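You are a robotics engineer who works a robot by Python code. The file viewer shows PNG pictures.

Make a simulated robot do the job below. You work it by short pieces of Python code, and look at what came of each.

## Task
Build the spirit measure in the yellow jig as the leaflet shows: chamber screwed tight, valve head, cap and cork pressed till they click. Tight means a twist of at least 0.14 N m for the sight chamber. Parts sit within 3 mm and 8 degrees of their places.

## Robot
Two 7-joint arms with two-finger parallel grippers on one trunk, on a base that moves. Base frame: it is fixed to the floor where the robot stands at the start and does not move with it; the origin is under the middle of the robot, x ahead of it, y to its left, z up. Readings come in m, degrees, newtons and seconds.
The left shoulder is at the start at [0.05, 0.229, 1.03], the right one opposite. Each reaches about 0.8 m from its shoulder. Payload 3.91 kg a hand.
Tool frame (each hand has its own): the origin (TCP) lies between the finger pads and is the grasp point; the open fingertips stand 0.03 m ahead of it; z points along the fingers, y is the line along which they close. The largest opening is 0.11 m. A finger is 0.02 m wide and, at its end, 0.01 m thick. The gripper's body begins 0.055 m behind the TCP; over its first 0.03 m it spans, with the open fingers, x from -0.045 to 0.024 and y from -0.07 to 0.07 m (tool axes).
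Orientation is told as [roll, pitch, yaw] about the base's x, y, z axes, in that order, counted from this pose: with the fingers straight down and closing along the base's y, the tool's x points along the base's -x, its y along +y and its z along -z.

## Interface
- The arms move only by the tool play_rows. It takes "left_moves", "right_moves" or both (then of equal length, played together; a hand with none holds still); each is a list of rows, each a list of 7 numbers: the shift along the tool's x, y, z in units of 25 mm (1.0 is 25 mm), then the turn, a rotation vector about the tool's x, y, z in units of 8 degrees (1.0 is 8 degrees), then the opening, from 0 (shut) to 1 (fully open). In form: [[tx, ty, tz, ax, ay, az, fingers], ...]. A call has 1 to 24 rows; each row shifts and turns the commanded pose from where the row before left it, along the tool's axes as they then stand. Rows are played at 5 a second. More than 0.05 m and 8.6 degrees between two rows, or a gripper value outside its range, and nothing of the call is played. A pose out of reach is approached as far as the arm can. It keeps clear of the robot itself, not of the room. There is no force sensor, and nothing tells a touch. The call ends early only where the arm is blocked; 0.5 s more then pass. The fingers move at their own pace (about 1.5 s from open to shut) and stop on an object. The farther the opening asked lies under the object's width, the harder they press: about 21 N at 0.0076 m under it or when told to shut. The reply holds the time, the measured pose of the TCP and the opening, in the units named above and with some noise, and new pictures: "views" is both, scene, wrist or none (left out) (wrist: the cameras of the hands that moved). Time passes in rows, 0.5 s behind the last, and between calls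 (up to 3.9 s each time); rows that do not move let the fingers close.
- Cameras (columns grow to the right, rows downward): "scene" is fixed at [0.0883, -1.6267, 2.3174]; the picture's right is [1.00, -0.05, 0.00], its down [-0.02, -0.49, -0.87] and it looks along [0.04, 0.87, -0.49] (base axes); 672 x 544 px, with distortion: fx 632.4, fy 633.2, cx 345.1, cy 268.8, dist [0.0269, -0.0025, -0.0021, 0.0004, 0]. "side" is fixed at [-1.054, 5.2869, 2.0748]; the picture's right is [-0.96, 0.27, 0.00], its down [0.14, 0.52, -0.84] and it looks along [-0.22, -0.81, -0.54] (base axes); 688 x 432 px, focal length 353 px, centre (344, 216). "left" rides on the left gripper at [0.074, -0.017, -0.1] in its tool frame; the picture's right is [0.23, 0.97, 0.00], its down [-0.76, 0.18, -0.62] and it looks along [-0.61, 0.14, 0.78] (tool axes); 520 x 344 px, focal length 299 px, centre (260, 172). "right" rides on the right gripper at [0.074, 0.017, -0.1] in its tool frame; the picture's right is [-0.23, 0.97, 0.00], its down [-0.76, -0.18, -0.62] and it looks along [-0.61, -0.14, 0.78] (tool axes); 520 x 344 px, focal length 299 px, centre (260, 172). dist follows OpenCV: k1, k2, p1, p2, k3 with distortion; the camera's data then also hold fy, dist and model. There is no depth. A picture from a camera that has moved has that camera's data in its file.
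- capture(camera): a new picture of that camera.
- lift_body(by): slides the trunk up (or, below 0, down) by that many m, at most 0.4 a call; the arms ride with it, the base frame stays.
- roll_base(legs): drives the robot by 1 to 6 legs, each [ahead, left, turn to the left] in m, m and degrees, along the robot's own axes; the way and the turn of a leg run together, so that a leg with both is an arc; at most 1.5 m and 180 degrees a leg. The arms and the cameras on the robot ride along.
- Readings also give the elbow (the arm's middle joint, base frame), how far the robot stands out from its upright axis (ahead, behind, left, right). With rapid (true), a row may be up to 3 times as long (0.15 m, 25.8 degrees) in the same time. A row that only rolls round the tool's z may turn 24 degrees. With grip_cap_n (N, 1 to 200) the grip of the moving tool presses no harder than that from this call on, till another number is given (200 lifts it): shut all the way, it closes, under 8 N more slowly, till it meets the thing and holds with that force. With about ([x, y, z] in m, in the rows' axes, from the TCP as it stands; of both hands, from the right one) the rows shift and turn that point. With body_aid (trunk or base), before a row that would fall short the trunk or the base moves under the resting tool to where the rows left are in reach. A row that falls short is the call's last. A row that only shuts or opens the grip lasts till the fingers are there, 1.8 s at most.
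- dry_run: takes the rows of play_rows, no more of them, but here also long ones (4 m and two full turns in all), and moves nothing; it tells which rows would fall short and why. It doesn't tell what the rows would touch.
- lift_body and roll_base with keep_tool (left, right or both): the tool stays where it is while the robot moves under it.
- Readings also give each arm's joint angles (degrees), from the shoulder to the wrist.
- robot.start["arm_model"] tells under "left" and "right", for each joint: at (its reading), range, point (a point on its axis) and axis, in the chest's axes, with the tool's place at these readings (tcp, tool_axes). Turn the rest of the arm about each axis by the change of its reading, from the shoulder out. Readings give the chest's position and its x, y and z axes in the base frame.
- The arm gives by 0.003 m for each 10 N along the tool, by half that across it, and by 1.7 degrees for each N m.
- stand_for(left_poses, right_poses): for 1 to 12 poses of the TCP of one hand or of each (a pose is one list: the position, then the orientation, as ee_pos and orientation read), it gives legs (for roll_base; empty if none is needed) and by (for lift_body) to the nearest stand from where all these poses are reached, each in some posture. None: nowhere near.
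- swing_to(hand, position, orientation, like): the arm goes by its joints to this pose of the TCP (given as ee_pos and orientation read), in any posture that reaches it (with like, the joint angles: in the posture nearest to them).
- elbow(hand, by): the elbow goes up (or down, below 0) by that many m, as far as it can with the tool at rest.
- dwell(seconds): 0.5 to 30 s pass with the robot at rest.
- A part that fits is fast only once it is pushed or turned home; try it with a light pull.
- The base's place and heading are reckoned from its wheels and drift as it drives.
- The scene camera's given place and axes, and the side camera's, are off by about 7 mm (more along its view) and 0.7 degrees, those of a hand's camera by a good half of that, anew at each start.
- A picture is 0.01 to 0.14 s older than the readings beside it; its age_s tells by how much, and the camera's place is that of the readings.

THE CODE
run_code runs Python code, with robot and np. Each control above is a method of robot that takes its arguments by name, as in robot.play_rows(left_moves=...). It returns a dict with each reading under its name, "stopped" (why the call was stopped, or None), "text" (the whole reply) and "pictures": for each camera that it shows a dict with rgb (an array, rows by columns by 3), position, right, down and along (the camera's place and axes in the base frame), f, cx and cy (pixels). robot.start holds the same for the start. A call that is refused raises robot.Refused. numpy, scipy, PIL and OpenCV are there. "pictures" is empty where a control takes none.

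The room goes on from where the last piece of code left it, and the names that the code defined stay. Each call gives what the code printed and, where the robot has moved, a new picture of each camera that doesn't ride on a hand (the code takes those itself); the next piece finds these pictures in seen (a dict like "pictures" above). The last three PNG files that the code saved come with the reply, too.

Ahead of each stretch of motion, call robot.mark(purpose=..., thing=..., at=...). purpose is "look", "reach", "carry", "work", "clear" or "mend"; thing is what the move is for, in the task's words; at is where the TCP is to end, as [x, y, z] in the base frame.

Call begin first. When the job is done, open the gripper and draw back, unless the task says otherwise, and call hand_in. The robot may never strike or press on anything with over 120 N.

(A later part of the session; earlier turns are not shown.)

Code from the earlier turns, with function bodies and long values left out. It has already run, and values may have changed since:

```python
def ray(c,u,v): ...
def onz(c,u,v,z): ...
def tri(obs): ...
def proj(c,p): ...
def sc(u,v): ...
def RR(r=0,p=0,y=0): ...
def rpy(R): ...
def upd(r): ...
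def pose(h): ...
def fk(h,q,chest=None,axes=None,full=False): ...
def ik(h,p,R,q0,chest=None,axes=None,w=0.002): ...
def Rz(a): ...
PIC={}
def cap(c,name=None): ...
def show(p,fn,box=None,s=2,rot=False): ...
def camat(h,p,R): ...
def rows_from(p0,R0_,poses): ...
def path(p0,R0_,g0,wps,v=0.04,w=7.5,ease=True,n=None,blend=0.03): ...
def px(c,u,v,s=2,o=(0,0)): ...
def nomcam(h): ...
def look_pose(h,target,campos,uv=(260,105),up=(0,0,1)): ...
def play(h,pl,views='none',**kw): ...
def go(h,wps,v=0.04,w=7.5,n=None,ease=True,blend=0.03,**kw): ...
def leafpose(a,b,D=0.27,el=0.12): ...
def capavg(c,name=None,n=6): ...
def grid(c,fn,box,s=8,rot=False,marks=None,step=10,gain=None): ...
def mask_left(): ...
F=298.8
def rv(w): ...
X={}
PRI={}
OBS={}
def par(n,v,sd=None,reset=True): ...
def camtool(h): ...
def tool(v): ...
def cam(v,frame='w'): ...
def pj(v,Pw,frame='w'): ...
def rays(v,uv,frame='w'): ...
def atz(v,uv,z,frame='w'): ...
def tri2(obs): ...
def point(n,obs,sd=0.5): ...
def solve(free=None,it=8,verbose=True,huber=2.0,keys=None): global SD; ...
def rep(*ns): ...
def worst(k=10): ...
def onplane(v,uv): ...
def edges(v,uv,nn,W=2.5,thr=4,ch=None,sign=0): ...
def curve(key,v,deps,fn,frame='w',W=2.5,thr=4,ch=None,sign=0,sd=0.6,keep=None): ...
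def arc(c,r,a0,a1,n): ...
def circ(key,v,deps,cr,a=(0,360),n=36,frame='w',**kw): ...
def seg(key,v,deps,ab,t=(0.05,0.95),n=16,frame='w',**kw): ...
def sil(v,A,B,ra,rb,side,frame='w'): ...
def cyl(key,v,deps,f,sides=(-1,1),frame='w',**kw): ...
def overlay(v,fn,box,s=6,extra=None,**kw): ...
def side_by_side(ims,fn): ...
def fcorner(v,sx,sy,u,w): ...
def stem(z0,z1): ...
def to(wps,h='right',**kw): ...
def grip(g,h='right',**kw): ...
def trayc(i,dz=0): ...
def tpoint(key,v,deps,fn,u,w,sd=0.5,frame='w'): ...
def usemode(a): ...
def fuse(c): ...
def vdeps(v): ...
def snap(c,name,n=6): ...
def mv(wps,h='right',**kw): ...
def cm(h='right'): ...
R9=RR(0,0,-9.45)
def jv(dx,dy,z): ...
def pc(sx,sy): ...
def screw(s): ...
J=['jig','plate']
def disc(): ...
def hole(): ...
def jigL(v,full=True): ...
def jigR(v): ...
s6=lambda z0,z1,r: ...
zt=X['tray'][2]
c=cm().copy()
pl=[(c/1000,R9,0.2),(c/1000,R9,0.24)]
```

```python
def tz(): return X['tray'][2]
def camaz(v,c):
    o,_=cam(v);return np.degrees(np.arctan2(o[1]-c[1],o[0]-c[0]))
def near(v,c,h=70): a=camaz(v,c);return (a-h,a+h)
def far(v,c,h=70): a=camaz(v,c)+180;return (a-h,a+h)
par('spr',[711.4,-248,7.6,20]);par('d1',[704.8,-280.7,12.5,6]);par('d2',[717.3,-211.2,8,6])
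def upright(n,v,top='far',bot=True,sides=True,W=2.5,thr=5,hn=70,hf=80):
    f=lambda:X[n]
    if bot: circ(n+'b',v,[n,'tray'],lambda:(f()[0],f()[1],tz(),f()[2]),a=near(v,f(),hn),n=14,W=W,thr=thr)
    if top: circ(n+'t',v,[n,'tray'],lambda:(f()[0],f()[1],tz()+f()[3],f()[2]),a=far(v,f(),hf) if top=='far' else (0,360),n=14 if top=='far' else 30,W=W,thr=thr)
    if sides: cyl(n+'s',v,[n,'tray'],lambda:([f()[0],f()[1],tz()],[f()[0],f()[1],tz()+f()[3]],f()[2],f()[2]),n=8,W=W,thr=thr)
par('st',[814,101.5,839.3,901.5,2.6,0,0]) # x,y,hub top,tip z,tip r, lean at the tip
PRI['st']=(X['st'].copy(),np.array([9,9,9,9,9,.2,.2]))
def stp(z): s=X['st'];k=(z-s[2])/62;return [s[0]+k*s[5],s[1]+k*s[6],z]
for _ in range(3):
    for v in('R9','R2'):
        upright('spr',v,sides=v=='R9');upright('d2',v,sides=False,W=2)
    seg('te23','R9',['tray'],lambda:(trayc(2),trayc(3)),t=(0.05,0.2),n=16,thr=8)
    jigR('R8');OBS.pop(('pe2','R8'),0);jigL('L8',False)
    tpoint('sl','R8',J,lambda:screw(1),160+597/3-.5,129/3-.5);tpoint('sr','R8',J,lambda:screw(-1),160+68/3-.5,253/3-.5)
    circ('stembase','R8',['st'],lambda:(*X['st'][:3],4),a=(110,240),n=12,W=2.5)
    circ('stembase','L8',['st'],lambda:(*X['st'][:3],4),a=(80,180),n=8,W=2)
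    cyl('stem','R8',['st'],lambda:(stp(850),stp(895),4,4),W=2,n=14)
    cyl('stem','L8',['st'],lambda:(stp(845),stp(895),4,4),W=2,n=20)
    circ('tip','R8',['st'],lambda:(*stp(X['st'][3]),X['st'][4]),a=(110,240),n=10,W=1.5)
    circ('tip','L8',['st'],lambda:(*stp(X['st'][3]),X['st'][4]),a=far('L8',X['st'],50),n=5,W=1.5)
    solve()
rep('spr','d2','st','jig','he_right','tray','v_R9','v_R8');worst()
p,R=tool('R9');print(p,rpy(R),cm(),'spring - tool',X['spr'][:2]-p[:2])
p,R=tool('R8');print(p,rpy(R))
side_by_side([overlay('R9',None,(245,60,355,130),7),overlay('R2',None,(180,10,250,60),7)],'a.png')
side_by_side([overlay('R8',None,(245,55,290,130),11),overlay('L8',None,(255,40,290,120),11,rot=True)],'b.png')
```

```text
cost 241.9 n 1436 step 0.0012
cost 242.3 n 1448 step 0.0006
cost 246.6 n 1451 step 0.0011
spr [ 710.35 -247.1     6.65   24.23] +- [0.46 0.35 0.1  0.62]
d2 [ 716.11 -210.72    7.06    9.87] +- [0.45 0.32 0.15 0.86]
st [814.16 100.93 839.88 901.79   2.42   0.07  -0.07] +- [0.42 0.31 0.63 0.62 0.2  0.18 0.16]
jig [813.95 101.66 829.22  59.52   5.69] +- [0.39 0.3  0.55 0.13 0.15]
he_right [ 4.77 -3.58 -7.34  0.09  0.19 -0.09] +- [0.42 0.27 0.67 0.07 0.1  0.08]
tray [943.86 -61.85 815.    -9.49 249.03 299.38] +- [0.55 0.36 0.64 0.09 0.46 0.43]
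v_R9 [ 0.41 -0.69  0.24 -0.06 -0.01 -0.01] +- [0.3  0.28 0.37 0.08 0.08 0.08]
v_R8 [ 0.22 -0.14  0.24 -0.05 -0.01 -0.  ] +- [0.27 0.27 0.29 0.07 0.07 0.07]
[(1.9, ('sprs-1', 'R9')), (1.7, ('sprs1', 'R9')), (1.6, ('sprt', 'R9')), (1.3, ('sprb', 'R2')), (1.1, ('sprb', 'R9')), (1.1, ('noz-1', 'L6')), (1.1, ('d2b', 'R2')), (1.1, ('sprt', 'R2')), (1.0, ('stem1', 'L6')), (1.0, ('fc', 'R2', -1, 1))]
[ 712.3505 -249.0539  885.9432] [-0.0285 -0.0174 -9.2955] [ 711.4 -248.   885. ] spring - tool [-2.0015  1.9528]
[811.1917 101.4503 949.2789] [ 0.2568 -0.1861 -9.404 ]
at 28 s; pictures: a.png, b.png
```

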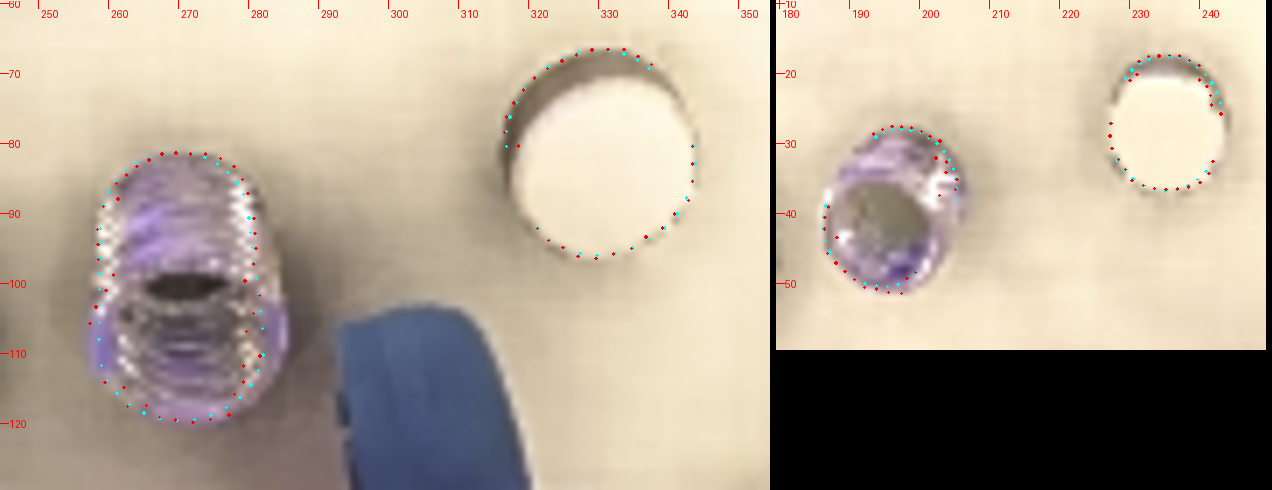

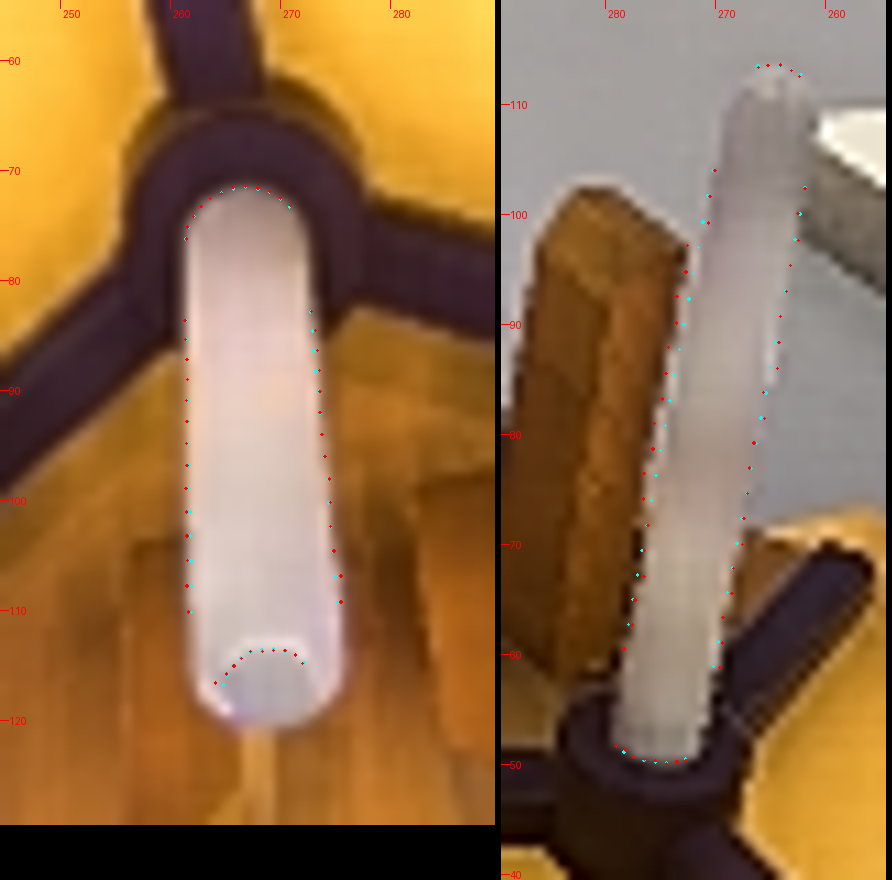

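```python
for k in[k for k in OBS if k[0] in('sprs-1','sprs1','sprt','sprb','d2b','d2t')]: OBS.pop(k)
def tang(key,v,deps,cr,pts,sd=0.4,frame='w'):
    """picked points that lie on the picture of a level circle"""
    pts=np.array(pts,float)
    def f():
        x,y,z,r=cr();q=atz(v,pts,z,frame);o,_=cam(v,frame);D=np.linalg.norm(o-[x,y,z])
        return (np.hypot(q[:,0]-x,q[:,1]-y)-r)*F/D/sd
    OBS[(key,v)]=((vdeps(v) if frame=='w' else ['he_'+PIC[v]['cam']])+list(deps),f)
f=lambda:X['spr']
tang('sprt','R9',['spr','tray'],lambda:(f()[0],f()[1],tz()+f()[3],f()[2]),[(257.2,108),(285.4,107),(271.5,119.9),(261,116),(281,116.5)])
tang('sprb','R9',['spr','tray'],lambda:(f()[0],f()[1],tz(),f()[2]),[(270.3,81.2),(262,84.3),(279,84.2)])
tang('sprt','R2',['spr','tray'],lambda:(f()[0],f()[1],tz()+f()[3],f()[2]),[(186.2,42),(196,51.3)],0.6)
tang('sprb','R2',['spr','tray'],lambda:(f()[0],f()[1],tz(),f()[2]),[(197.5,27.6),(206.7,38)],0.6)
solve();rep('spr','v_R9')
p,R=tool('R9');d=X['spr'][:2]-p[:2];print(p,d)
c=cm().copy();tgt=np.array([c[0]+d[0],c[1]+d[1],c[2]+(tz()+10.5+30)-p[2]]);print(tgt)
robot.mark(purpose='reach',thing='the spring',at=list(tgt/1000))
play('right',[(np.array([tgt[0],tgt[1],z])/1000,R9,g) for z,g in[(877,0.21),(865,0.2),(tgt[2]+1,0.2),(tgt[2],0.2)]]+[(tgt/1000,R9,0.0)]*3,grip_cap_n=10)
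snap('right','R10')
grid(PIC['R10'],'a.png',(210,70,330,180),9)
```

```text
cost 169.6 n 1337 step 0.0019
spr [ 711.6  -246.76    8.09   19.39] +- [0.53 0.41 0.19 1.  ]
v_R9 [ 0.18 -0.45  0.05 -0.02 -0.01  0.  ] +- [0.32 0.34 0.39 0.08 0.08 0.08]
[ 712.1268 -248.8215  885.7561] [-0.523   2.0636]
[ 710.877  -245.9364  854.8217]
right t 30.4 pos [ 0.7137 -0.2458  0.8546] rpy [0.1, 0.0, -9.3] w 0.0154 err mm [ 2.8  0.1 -0.2] q [96.3, 62.4, -94.3, 115.0, -86.8, 90.0, -126.4]
at 30 s; pictures: scene, side, a.png
```

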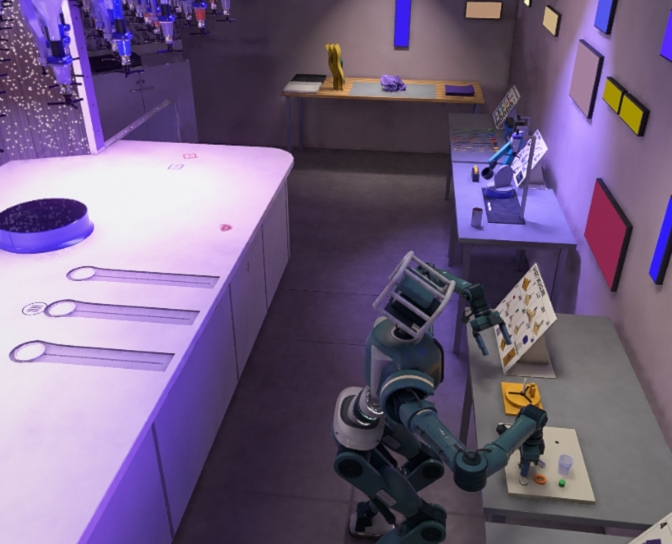

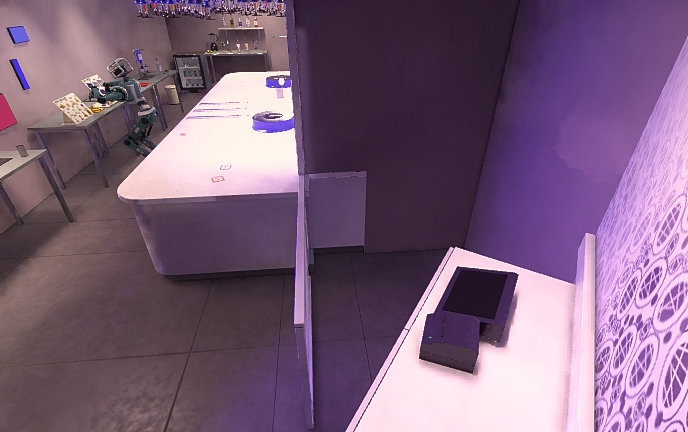

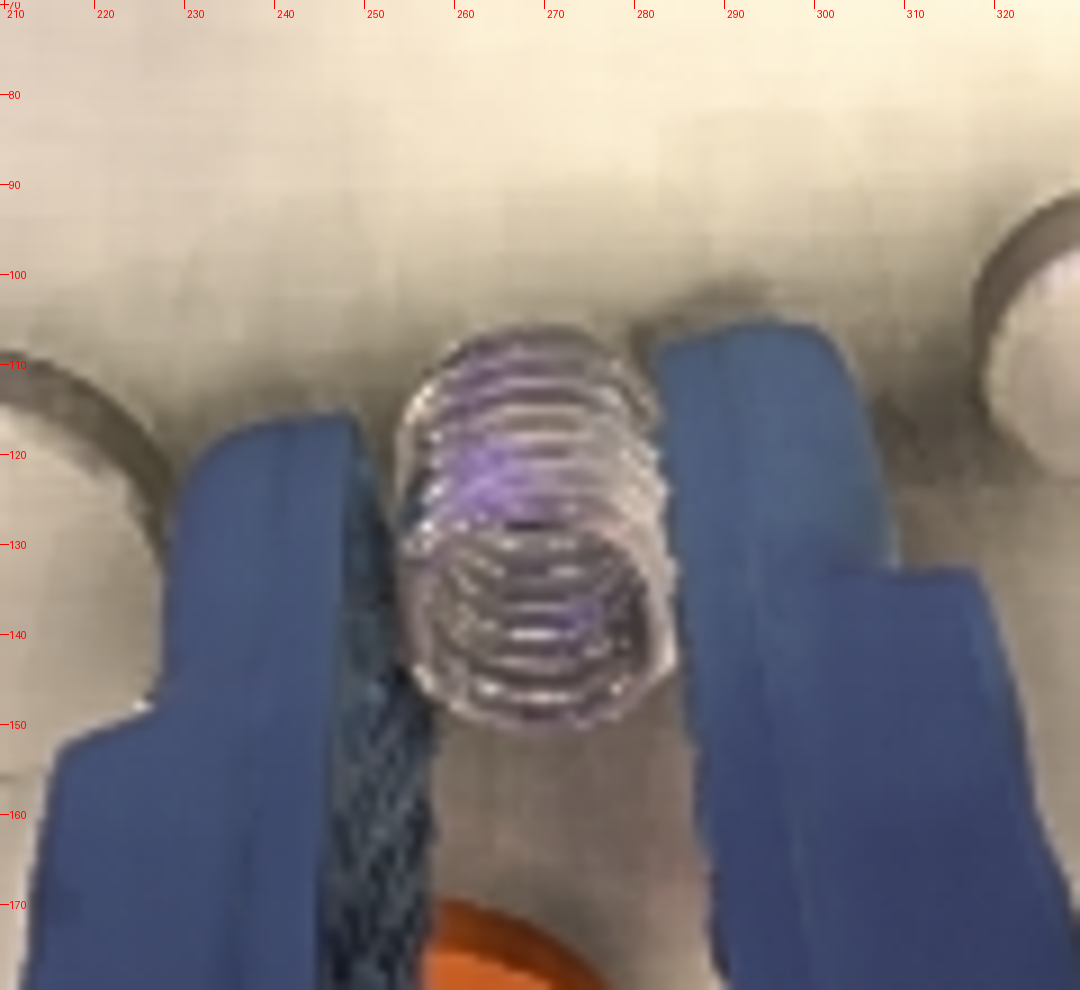

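```python
p,R=tool('R10') if vdeps('R10') else None
zb=p[2]-tz();print(p,zb)
par('h',[0,0,zb-20,8],[3,.5,2,.2])
def htang(key,v,dz,pts,r=None,sd=.4):
    tang(key,v,['h'],lambda:(X['h'][0],X['h'][1],X['h'][2] if dz is None else dz,X['h'][3] if r is None else r),pts,sd,'t')
htang('ht','R10',None,[(253.3,137),(269.5,150.5),(258,147),(281,146.3),(284.8,138)])
htang('hb','R10',zb,[(268.5,105.5),(257,110.8),(279,110),(253,119)])
solve(free=['h']);rep('h')
hs=X['h'].copy()
for k in[('ht','R10'),('hb','R10')]: OBS.pop(k)
BI=np.array([1.2,0.9,0.4])   # where the hand ends up relative to its command, at the jig
off=R9@np.array([hs[0],hs[1],0])
tg=np.array([814.2,100.9,901.8+6+zb])-off-BI;print(tg)
c=cm().copy()
robot.mark(purpose='carry',thing='the spring',at=[0.814,0.101,0.88])
mv([(c+[0,0,40],R9,0),([735,-190,945],R9,0),(tg+[-5,-25,14],R9,0),(tg+[0,0,8],R9,0),(tg,R9,0)],v=0.042,blend=0.02)
snap('right','R11');snap('left','L11')
side_by_side([grid(PIC['R11'],None,(225,50,315,165),8),grid(PIC['L11'],None,(235,85,295,155),11,rot=True)],'a.png')
```

```text
[ 713.2659 -246.3469  854.8832] 39.80536712333071
cost 3.5 n 9 step 0.0014
h [ 0.16 -0.24 20.64  7.99] +- [0.23 0.1  0.55 0.12]
[813.2019 100.2141 947.2054]
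right t 33.3 pos [0.8162 0.1023 0.9491] rpy [0.1, 0.0, -9.3] w 0.0154 err mm [3.  2.1 1.9] q [104.3, -4.0, -89.3, 66.8, -76.7, 95.3, -107.3]
at 33 s; pictures: scene, side, a.png
```

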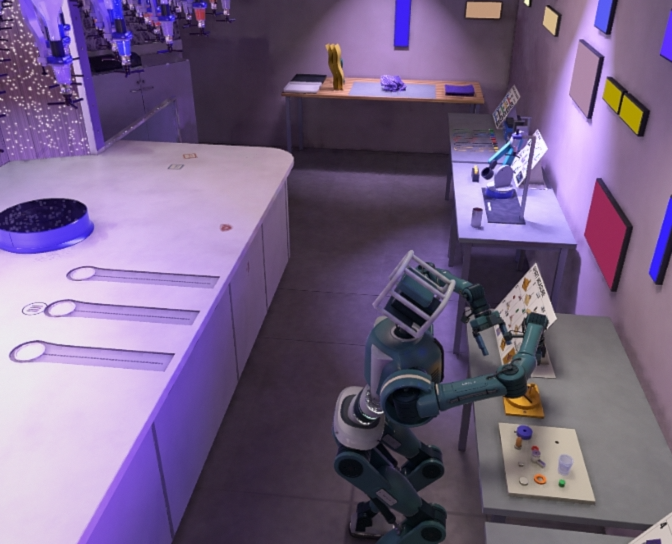

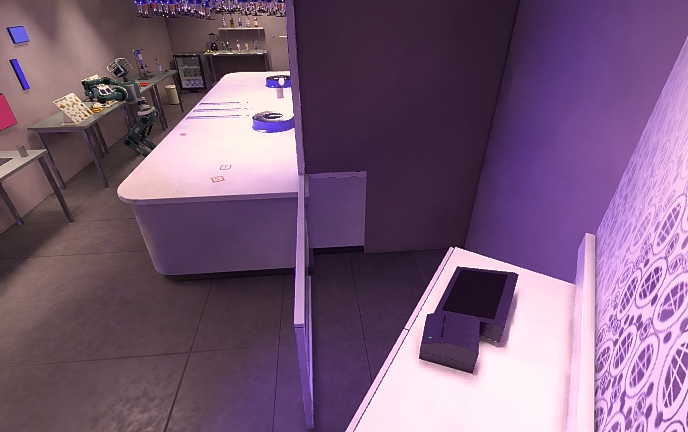

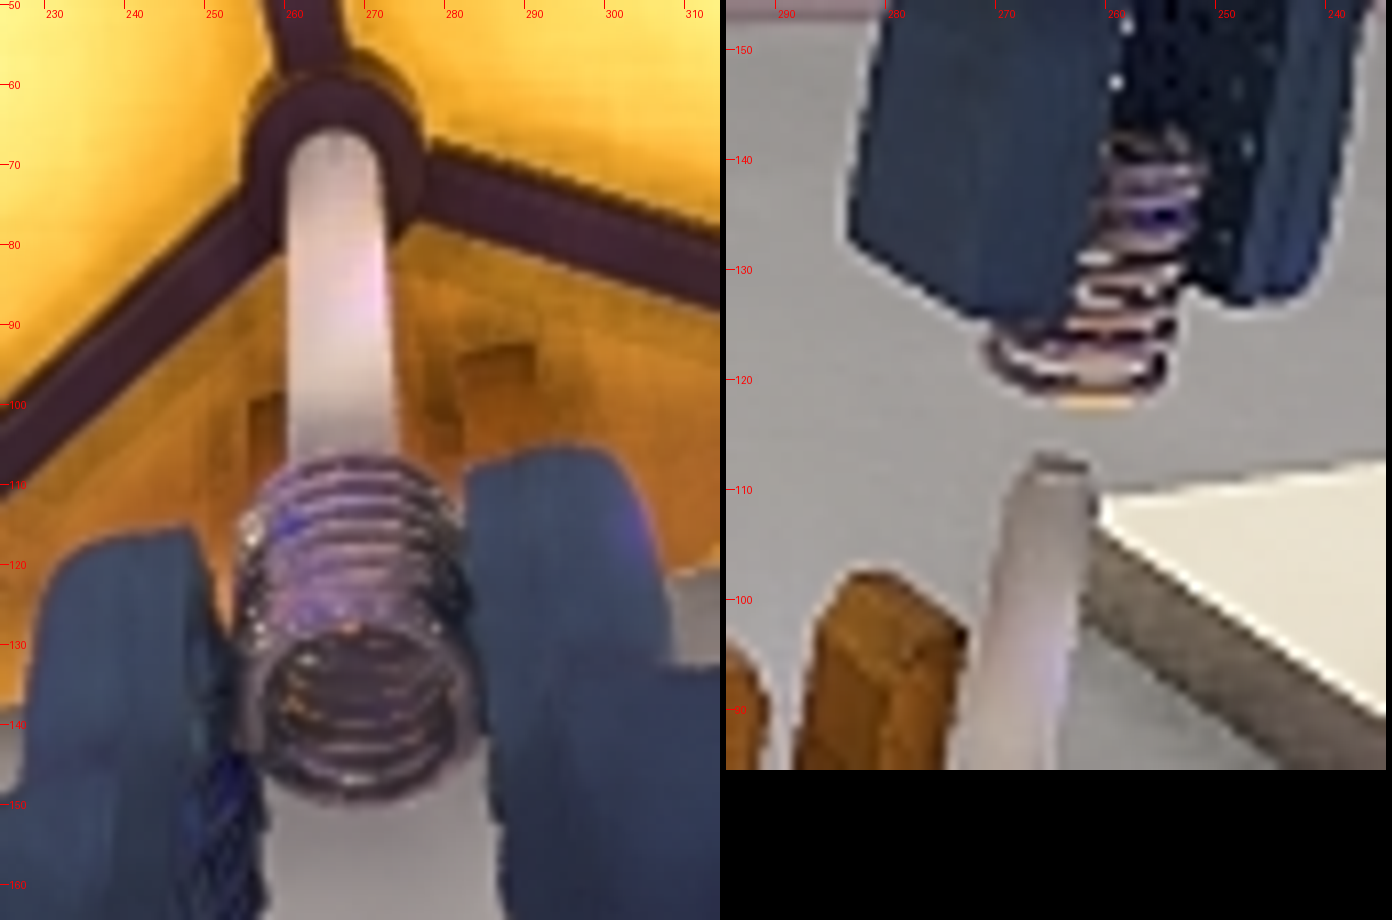

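```python
def screwsR(v):
    # centroid of the grey screw heads
    img=PIC[v]['rgb'].astype(float)
    for nm,s in(('sl',1),('sr',-1)):
        if 'scr' not in X: par('scr',[4.8])
        circ(nm+'c',v,J+['scr'],lambda s=s:(*screw(s),X['scr'][0]),n=16,W=3,thr=15,ch=(1,0.5,-1.5))
def locR(v,stemz=None,base=True):
    vdeps(v)
    for _ in range(2):
        jigR(v);OBS.pop(('pe2',v),0);OBS.pop(('pe4',v),0);screwsR(v)
        if base: circ('stembase',v,['st'],lambda:(*X['st'][:3],4),a=near(v,X['st'],65),n=12,W=3)
        if stemz: cyl('stem',v,['st'],lambda:(stp(stemz[0]),stp(stemz[1]),4,4),W=3,n=12)
        solve(free=['v_'+v,'scr'],verbose=False)
    p,R=tool(v);print(v,'tool',p.round(2),rpy(R).round(2),'rel cmd',(p-PIC[v]['cmd'][0]*1000).round(2),'rms',[round(float(np.sqrt(np.mean(o[1]()**2))),1) for k,o in OBS.items() if k[-1]==v])
def locL(v):
    vdeps(v)
    (p,R)=tool('L8');PIC[v]['ee']=(p/1000-X['armoff']/1000,R);par('v_'+v,[0]*6,[.2,.2,.2,.03,.03,.03])
    for _ in range(2):
        jigL(v,False);solve(free=['v_'+v],verbose=False)
    print(v,X['v_'+v].round(2))
    for k in[k for k in OBS if k[-1]==v]: OBS.pop(k)
locR('R11',(848,878));locL('L11')
def held(v,loc): 
    p,R=tool(v);return p+R@np.array(loc)
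par('h',[hs[0],hs[1],hs[2],8],[3,.5,1,.1]);par('hzb',[zb],[0.7])
htang('ht','R11',None,[(253.3,137),(268.5,149.8),(258,146.5),(281,145.5),(285,137)])
tang('hb','R11',['h','hzb'],lambda:(X['h'][0],X['h'][1],X['hzb'][0],8),[(268.5,106),(257.5,111),(279,110.3)],.5,'t')
cyl('hs','L11',['h'],lambda:(held('R11',[X['h'][0],X['h'][1],zb-1]),held('R11',[X['h'][0],X['h'][1],zb-4]),7.8,7.8),n=5,W=2)
circ('hbl','L11',['h','hzb'],lambda:(*held('R11',[X['h'][0],X['h'][1],X['hzb'][0]]),7.5),a=near('L11',X['st'],50),n=8,W=2)
solve(free=['h','hzb']);rep('h','hzb')
b=held('R11',[X['h'][0],X['h'][1],X['hzb'][0]]);print('bottom',b,'tip',stp(X['st'][3]))
side_by_side([overlay('R11',None,(150,0,390,170),3),overlay('L11',None,(245,100,280,140),16,rot=True,extra=pj('L11',[stp(z) for z in range(890,925,2)]))],'a.png')
```

```text
R11 tool [815.72 100.75 948.82] [-0.06  0.04 -9.33] rel cmd [2.51 0.54 1.61] rms [0.3, 0.2, 0.2, 0.2, 0.3, 0.3, 0.4, 0.4, 0.4]
L11 [ 0.   -0.01 -0.08  0.    0.01  0.  ]
cost 8.7 n 25 step 0.0018
h [ 0.52 -0.2  20.72  7.99] +- [0.2  0.11 0.39 0.08]
hzb [38.78] +- [0.23]
bottom [815.1406 100.6032 910.0377] tip [np.float64(814.2430529279058), np.float64(100.82997407229986), np.float64(901.8007172720393)]
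at 33 s; pictures: a.png
```

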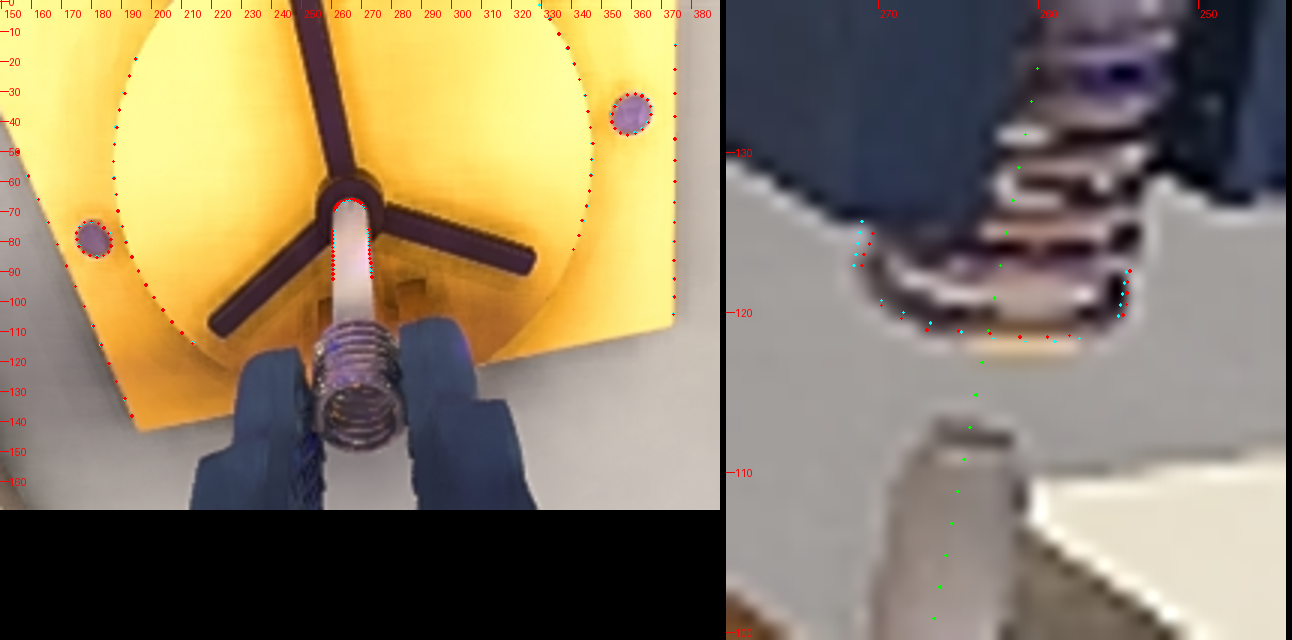

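```python
c=cm().copy();d=np.array([-0.95,0.25,0])
play('right',[((c+d*k+[0,0,z])/1000,R9,0) for k,z in[(1,-3),(1,-10),(1,-22),(1,-38),(1,-54),(1,-65),(1,-69)]])
snap('right','R12');snap('left','L12')
locR('R12',None,False)
side_by_side([grid(PIC['R12'],None,(215,70,325,200),6),grid(PIC['L12'],None,(245,25,315,115),9,rot=True)],'a.png')
```

```text
right t 35.0 pos [0.8138 0.1006 0.8799] rpy [0.1, 0.0, -9.3] w 0.0154 err mm [1.5 0.1 1.7] q [97.9, -2.7, -93.5, 71.4, -81.2, 89.0, -105.2]
R12 tool [813.    99.58 880.15] [ 0.03  0.04 -9.25] rel cmd [ 0.75 -0.88  1.95] rms [0.7, 0.4, 0.4, 0.3, 0.2, 0.3]
at 35 s; pictures: scene, side, a.png
```

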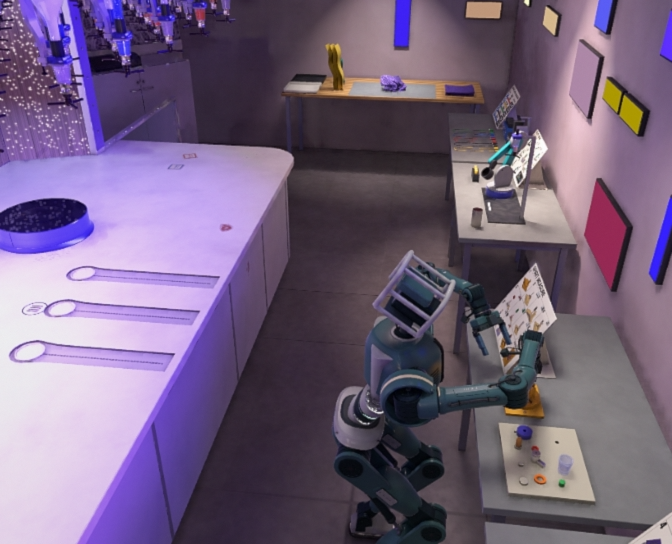

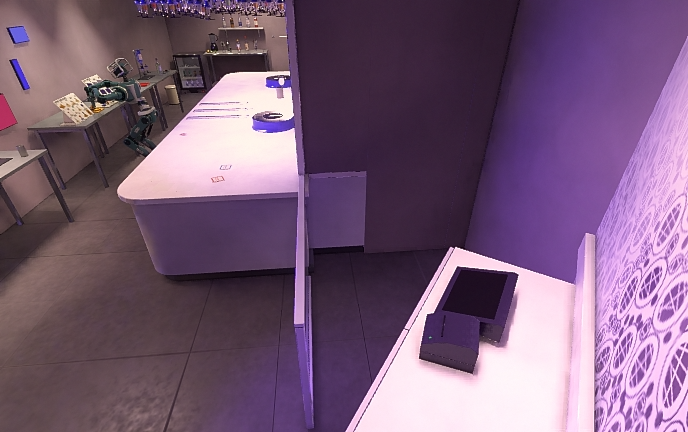

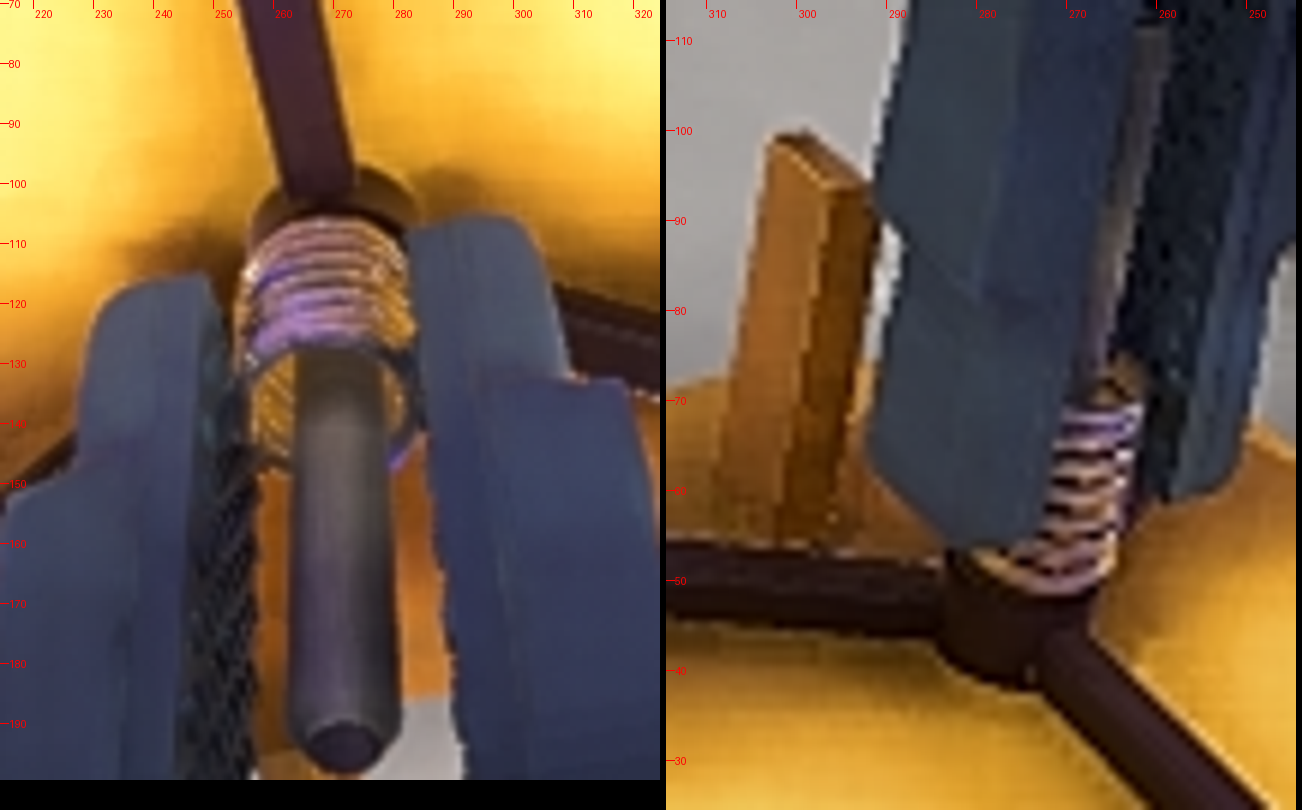

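```python
solve();rep('p_body','jig','st')
for z in(828,833):
    a=atz('R2',[[246,99],[253.8,104.2]],z);b=atz('R1b',[[291.7,85.3],[297,89.5]],z)
    for e in(a,b):
        m=e.mean(0)-X['p_body'];print(z,np.degrees(np.arctan2(m[1],m[0])),np.hypot(*m[:2]),np.linalg.norm(e[0]-e[1]))
grid(PIC['R9'],'a.png',(320,90,440,200),9)
```

```text
cost 196.4 n 1593 step 0.0012
p_body [ 767.38 -195.5   846.62] +- [1.44 0.43 3.5 ]
jig [814.   101.76 828.87  59.6    5.69] +- [0.37 0.25 0.49 0.12 0.15]
st [814.09 101.09 839.6  901.59   2.39   0.08  -0.08] +- [0.38 0.25 0.57 0.55 0.2  0.18 0.15]
828 -59.20994541567907 35.30783209723629 9.904725743386543
828 -61.28017759138367 34.78676280836157 10.104934150868665
833 -61.3834314223451 33.34236386325131 9.733637648976002
833 -64.33979450764001 33.62134292046133 9.98077543400192
at 35 s; pictures: a.png
```

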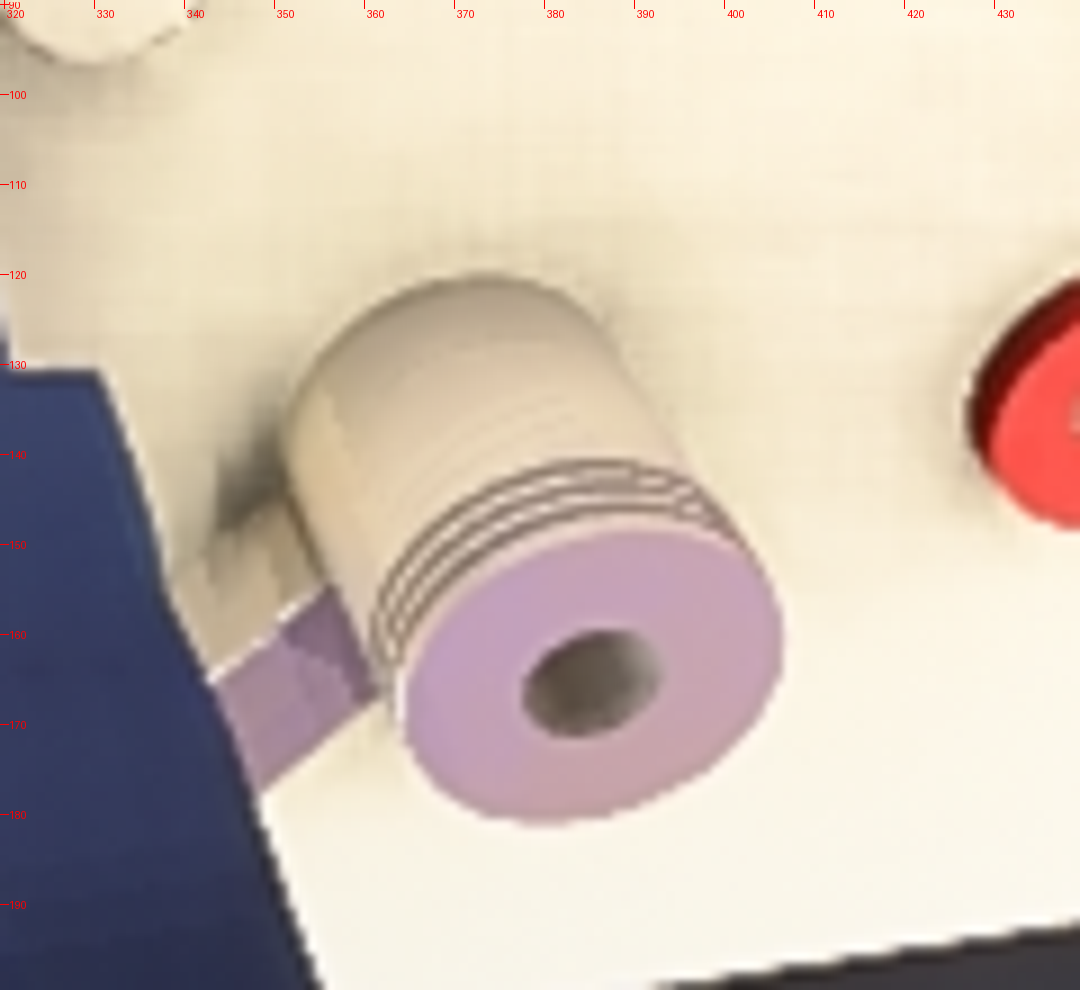

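```python
c=cm().copy()
robot.mark(purpose='clear',thing='the spring',at=[c[0]/1000,c[1]/1000,0.945])
play('right',[(c/1000,R9,0.24),(c/1000,R9,0.26),((c+[0,0,22])/1000,R9,0.28),((c+[0,0,62])/1000,R9,0.3)],grip_cap_n=200)
snap('right','R13');snap('left','L13')
R60=RR(0,0,-60)
robot.mark(purpose='reach',thing='the valve body',at=[0.7674,-0.1955,0.893])
mv([([805,55,952],RR(0,0,-16),0.33),([768,-185,925],RR(0,0,-58),0.4),([766.2,-195.5,892],R60,0.4)],v=0.045)
snap('right','R14')
side_by_side([grid(PIC['R13'],None,(200,20,340,160),5),grid(PIC['L13'],None,(245,25,315,125),7,rot=True)],'a.png')
grid(PIC['R14'],'b.png',(180,10,360,170),6)
```

```text
right t 36.5 pos [0.8124 0.0986 0.9418] rpy [0.1, 0.0, -9.3] w 0.0326 err mm [ 0.1 -1.9  1.6] q [104.1, -2.8, -90.3, 69.4, -76.3, 94.1, -106.3]
right t 38.9 pos [ 0.7669 -0.1938  0.8895] rpy [-0.2, 0.1, -59.8] w 0.0436 err mm [ 0.7  1.7 -2.5] q [103.2, 47.7, -97.7, 103.2, -80.7, 90.0, -73.5]
at 39 s; pictures: scene, side, a.png, b.png
```

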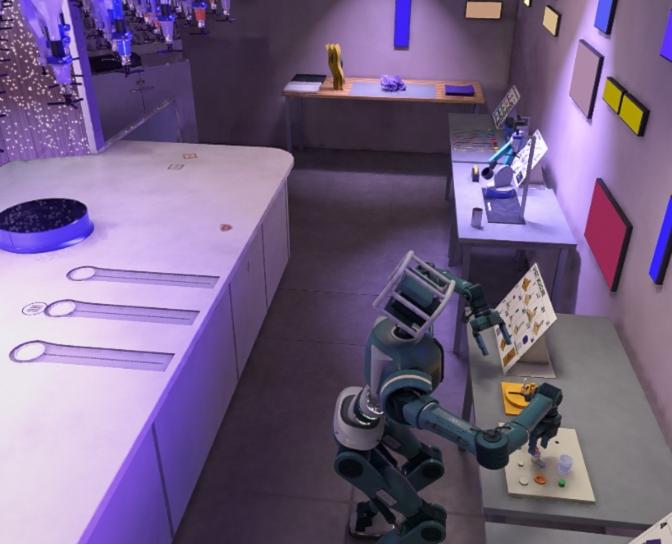

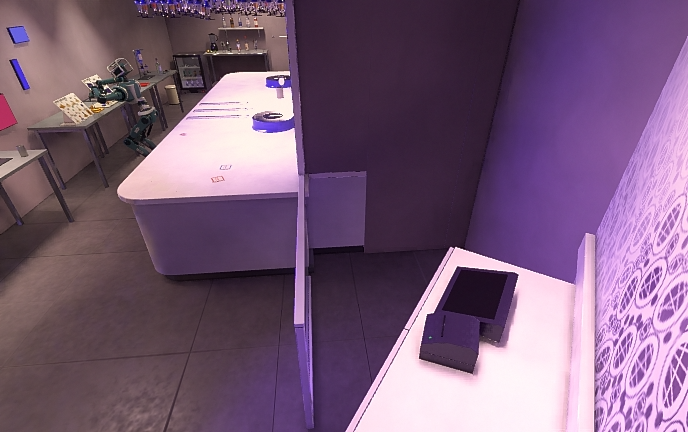

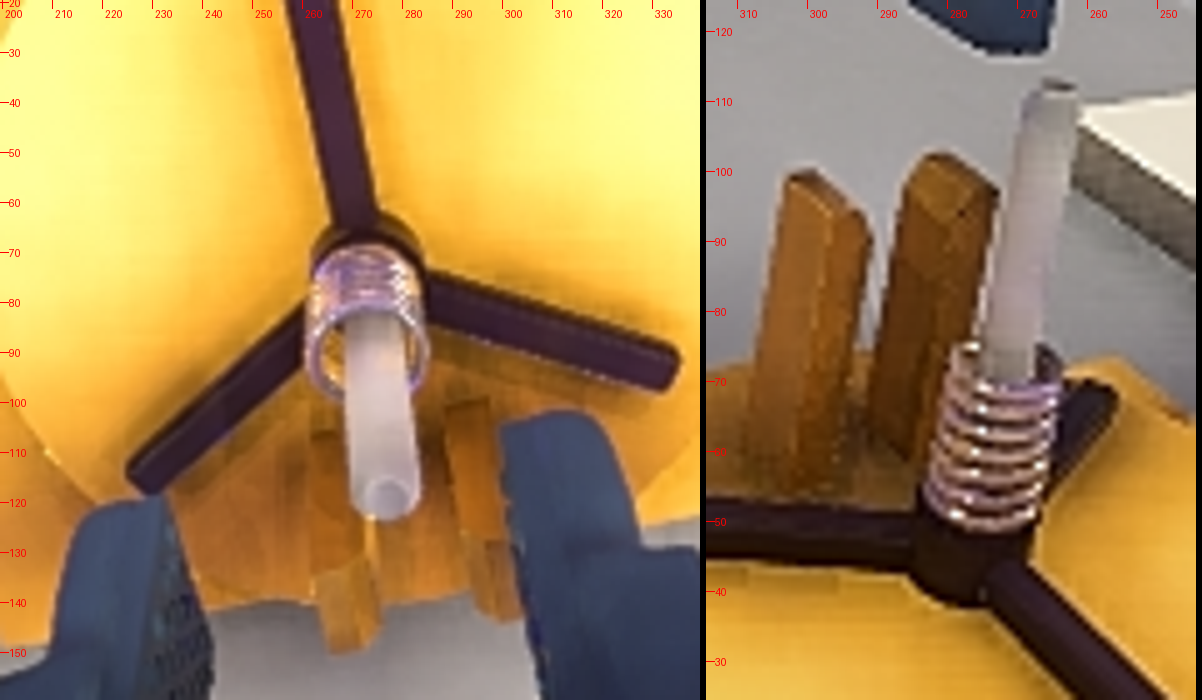

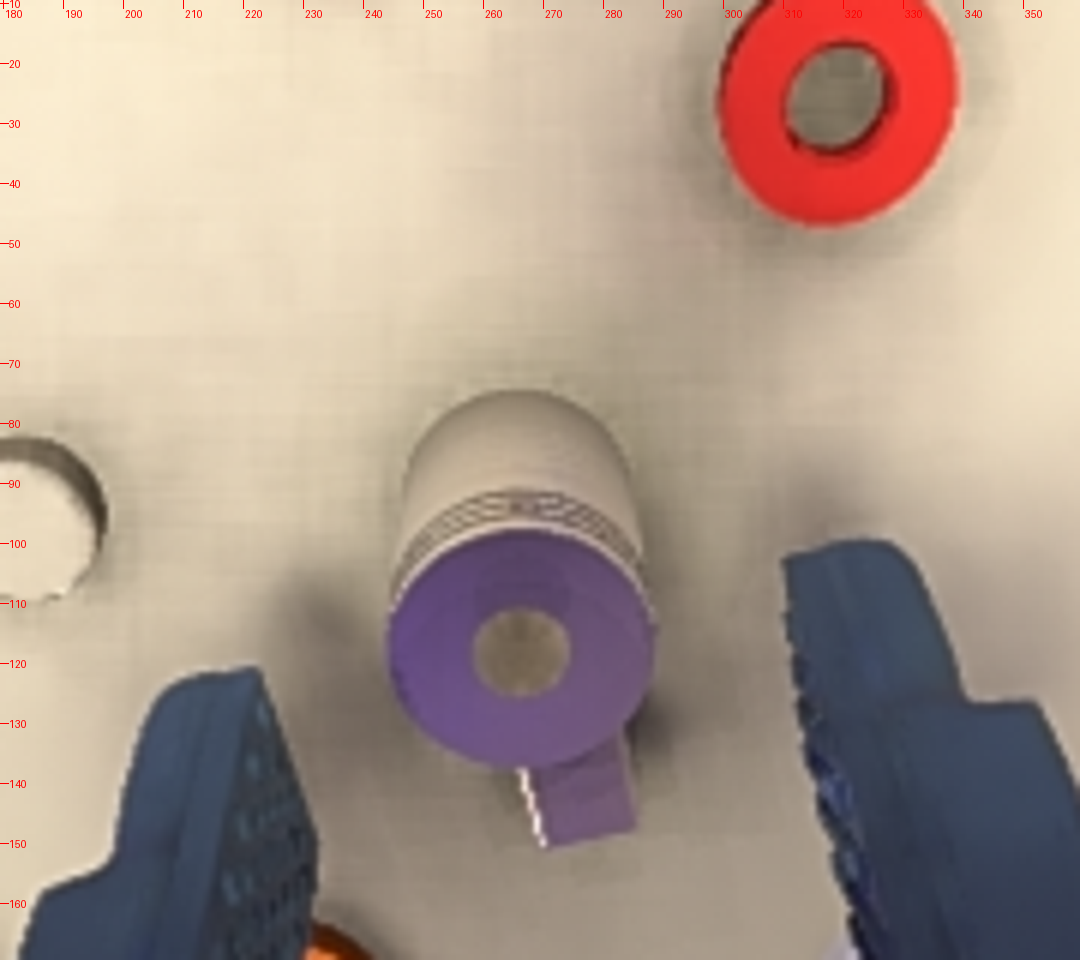

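```python
for k in[k for k in OBS if k[0] in('p_body','p_red')]: OBS.pop(k)
par('body',[767.4,-195.5,12,31.5,4.6]);par('lug',[-60,35,5,16])
par('red',[782.5,-148.2,10.5,6,4.7])
def bodyfit(v,W):
    b=lambda:X['body']
    circ('bt',v,['body','tray'],lambda:(b()[0],b()[1],tz()+b()[3],b()[2]),n=36,W=W,thr=15)
    circ('bh',v,['body','tray'],lambda:(b()[0],b()[1],tz()+b()[3],b()[4]),n=20,W=W,thr=10)
    circ('bb',v,['body','tray'],lambda:(b()[0],b()[1],tz(),b()[2]),a=near(v,b(),55),n=14,W=W,thr=8)
def ringfit(n,v,W,ch=None):
    b=lambda:X[n]
    circ(n+'t',v,[n,'tray'],lambda:(b()[0],b()[1],tz()+b()[3],b()[2]),a=far(v,b(),85),n=18,W=W,thr=15,ch=ch)
    circ(n+'h',v,[n,'tray'],lambda:(b()[0],b()[1],tz()+b()[3],b()[4]),a=near(v,b(),70),n=10,W=W,thr=15,ch=ch)
    circ(n+'b',v,[n,'tray'],lambda:(b()[0],b()[1],tz(),b()[2]),a=near(v,b(),60),n=14,W=W,thr=15,ch=ch)
def lugc(s):
    a=np.radians(X['lug'][0]);L,w,h=X['lug'][1:]
    return [X['body'][0]+L*np.cos(a)-s*w*np.sin(a),X['body'][1]+L*np.sin(a)+s*w*np.cos(a),tz()+h]
tpoint('bc','R14',['body','tray'],lambda:[*X['body'][:2],tz()+X['body'][3]],266.4,118.2)
tpoint('bc','R9',['body','tray'],lambda:[*X['body'][:2],tz()+X['body'][3]],385.3,165.5)
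tpoint('bc','R2',['body','tray'],lambda:[*X['body'][:2],tz()+X['body'][3]],271.5,82.3)
tpoint('rc','R14',['red','tray'],lambda:[*X['red'][:2],tz()+X['red'][3]],319.5,26,1)
tpoint('rc','R2',['red','tray'],lambda:[*X['red'][:2],tz()+X['red'][3]],320.3,67.5,1)
for v,s,u,w in[('R14',-1,269.5,151),('R14',1,285.5,147.6),('R2',-1,245.8,98.7),('R2',1,253.8,104.2)]: tpoint('lug%d'%s,v,['body','lug','tray'],lambda s=s:lugc(s),u,w)
solve()
for k in[k for k in OBS if k[0] in('bc','rc')]: OBS.pop(k)
for _ in range(3):
    for v in('R14','R9','R2'): bodyfit(v,2);ringfit('red',v,2.5)
    solve()
rep('body','lug','red','he_right','tray','v_R14');worst()
p,R=tool('R14');print(p,rpy(R),cm())
side_by_side([overlay('R14',None,(235,0,345,160),5),overlay('R9',None,(340,100,470,190),6)],'a.png')
side_by_side([grid(PIC['R13'],None,(250,90,315,160),10,gain=(20,220)),grid(PIC['L2'],None,(265,45,315,110),11,rot=True)],'b.png')
```

```text
cost 199.1 n 1603 step 0.0018
cost 231.2 n 1901 step 0.0008
cost 240.9 n 1920 step 0.0008
cost 248.0 n 1924 step 0.0007
body [ 766.1  -194.82   12.54   33.5     4.55] +- [0.33 0.27 0.07 0.23 0.07]
lug [-59.24  35.46   5.45  13.23] +- [0.37 0.68 0.21 1.13]
red [ 781.75 -147.3    10.7     4.5     4.81] +- [0.34 0.26 0.08 0.33 0.1 ]
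he_right [ 4.96 -3.42 -7.49  0.1   0.25 -0.05] +- [0.37 0.23 0.56 0.06 0.09 0.07]
tray [943.37 -61.72 815.05  -9.56 249.06 299.34] +- [0.47 0.34 0.55 0.09 0.44 0.4 ]
v_R14 [ 0.83 -0.1   0.16 -0.02 -0.05 -0.01] +- [0.26 0.26 0.33 0.08 0.08 0.07]
[(1.1, ('noz-1', 'L6')), (1.0, ('stem1', 'L6')), (1.0, ('stem1', 'L1')), (1.0, ('fc', 'R2', -1, 1)), (0.9, ('bb', 'R9')), (0.9, ('sl', 'R8')), (0.9, ('stem-1', 'L8')), (0.9, ('jnr', 'L2')), (0.9, ('redh', 'R14')), (0.8, ('bt', 'R9'))]
[ 767.312  -194.2433  890.3479] [ -0.0775   0.1346 -59.7917] [ 766.2 -195.5  892. ]
at 39 s; pictures: a.png, b.png
```

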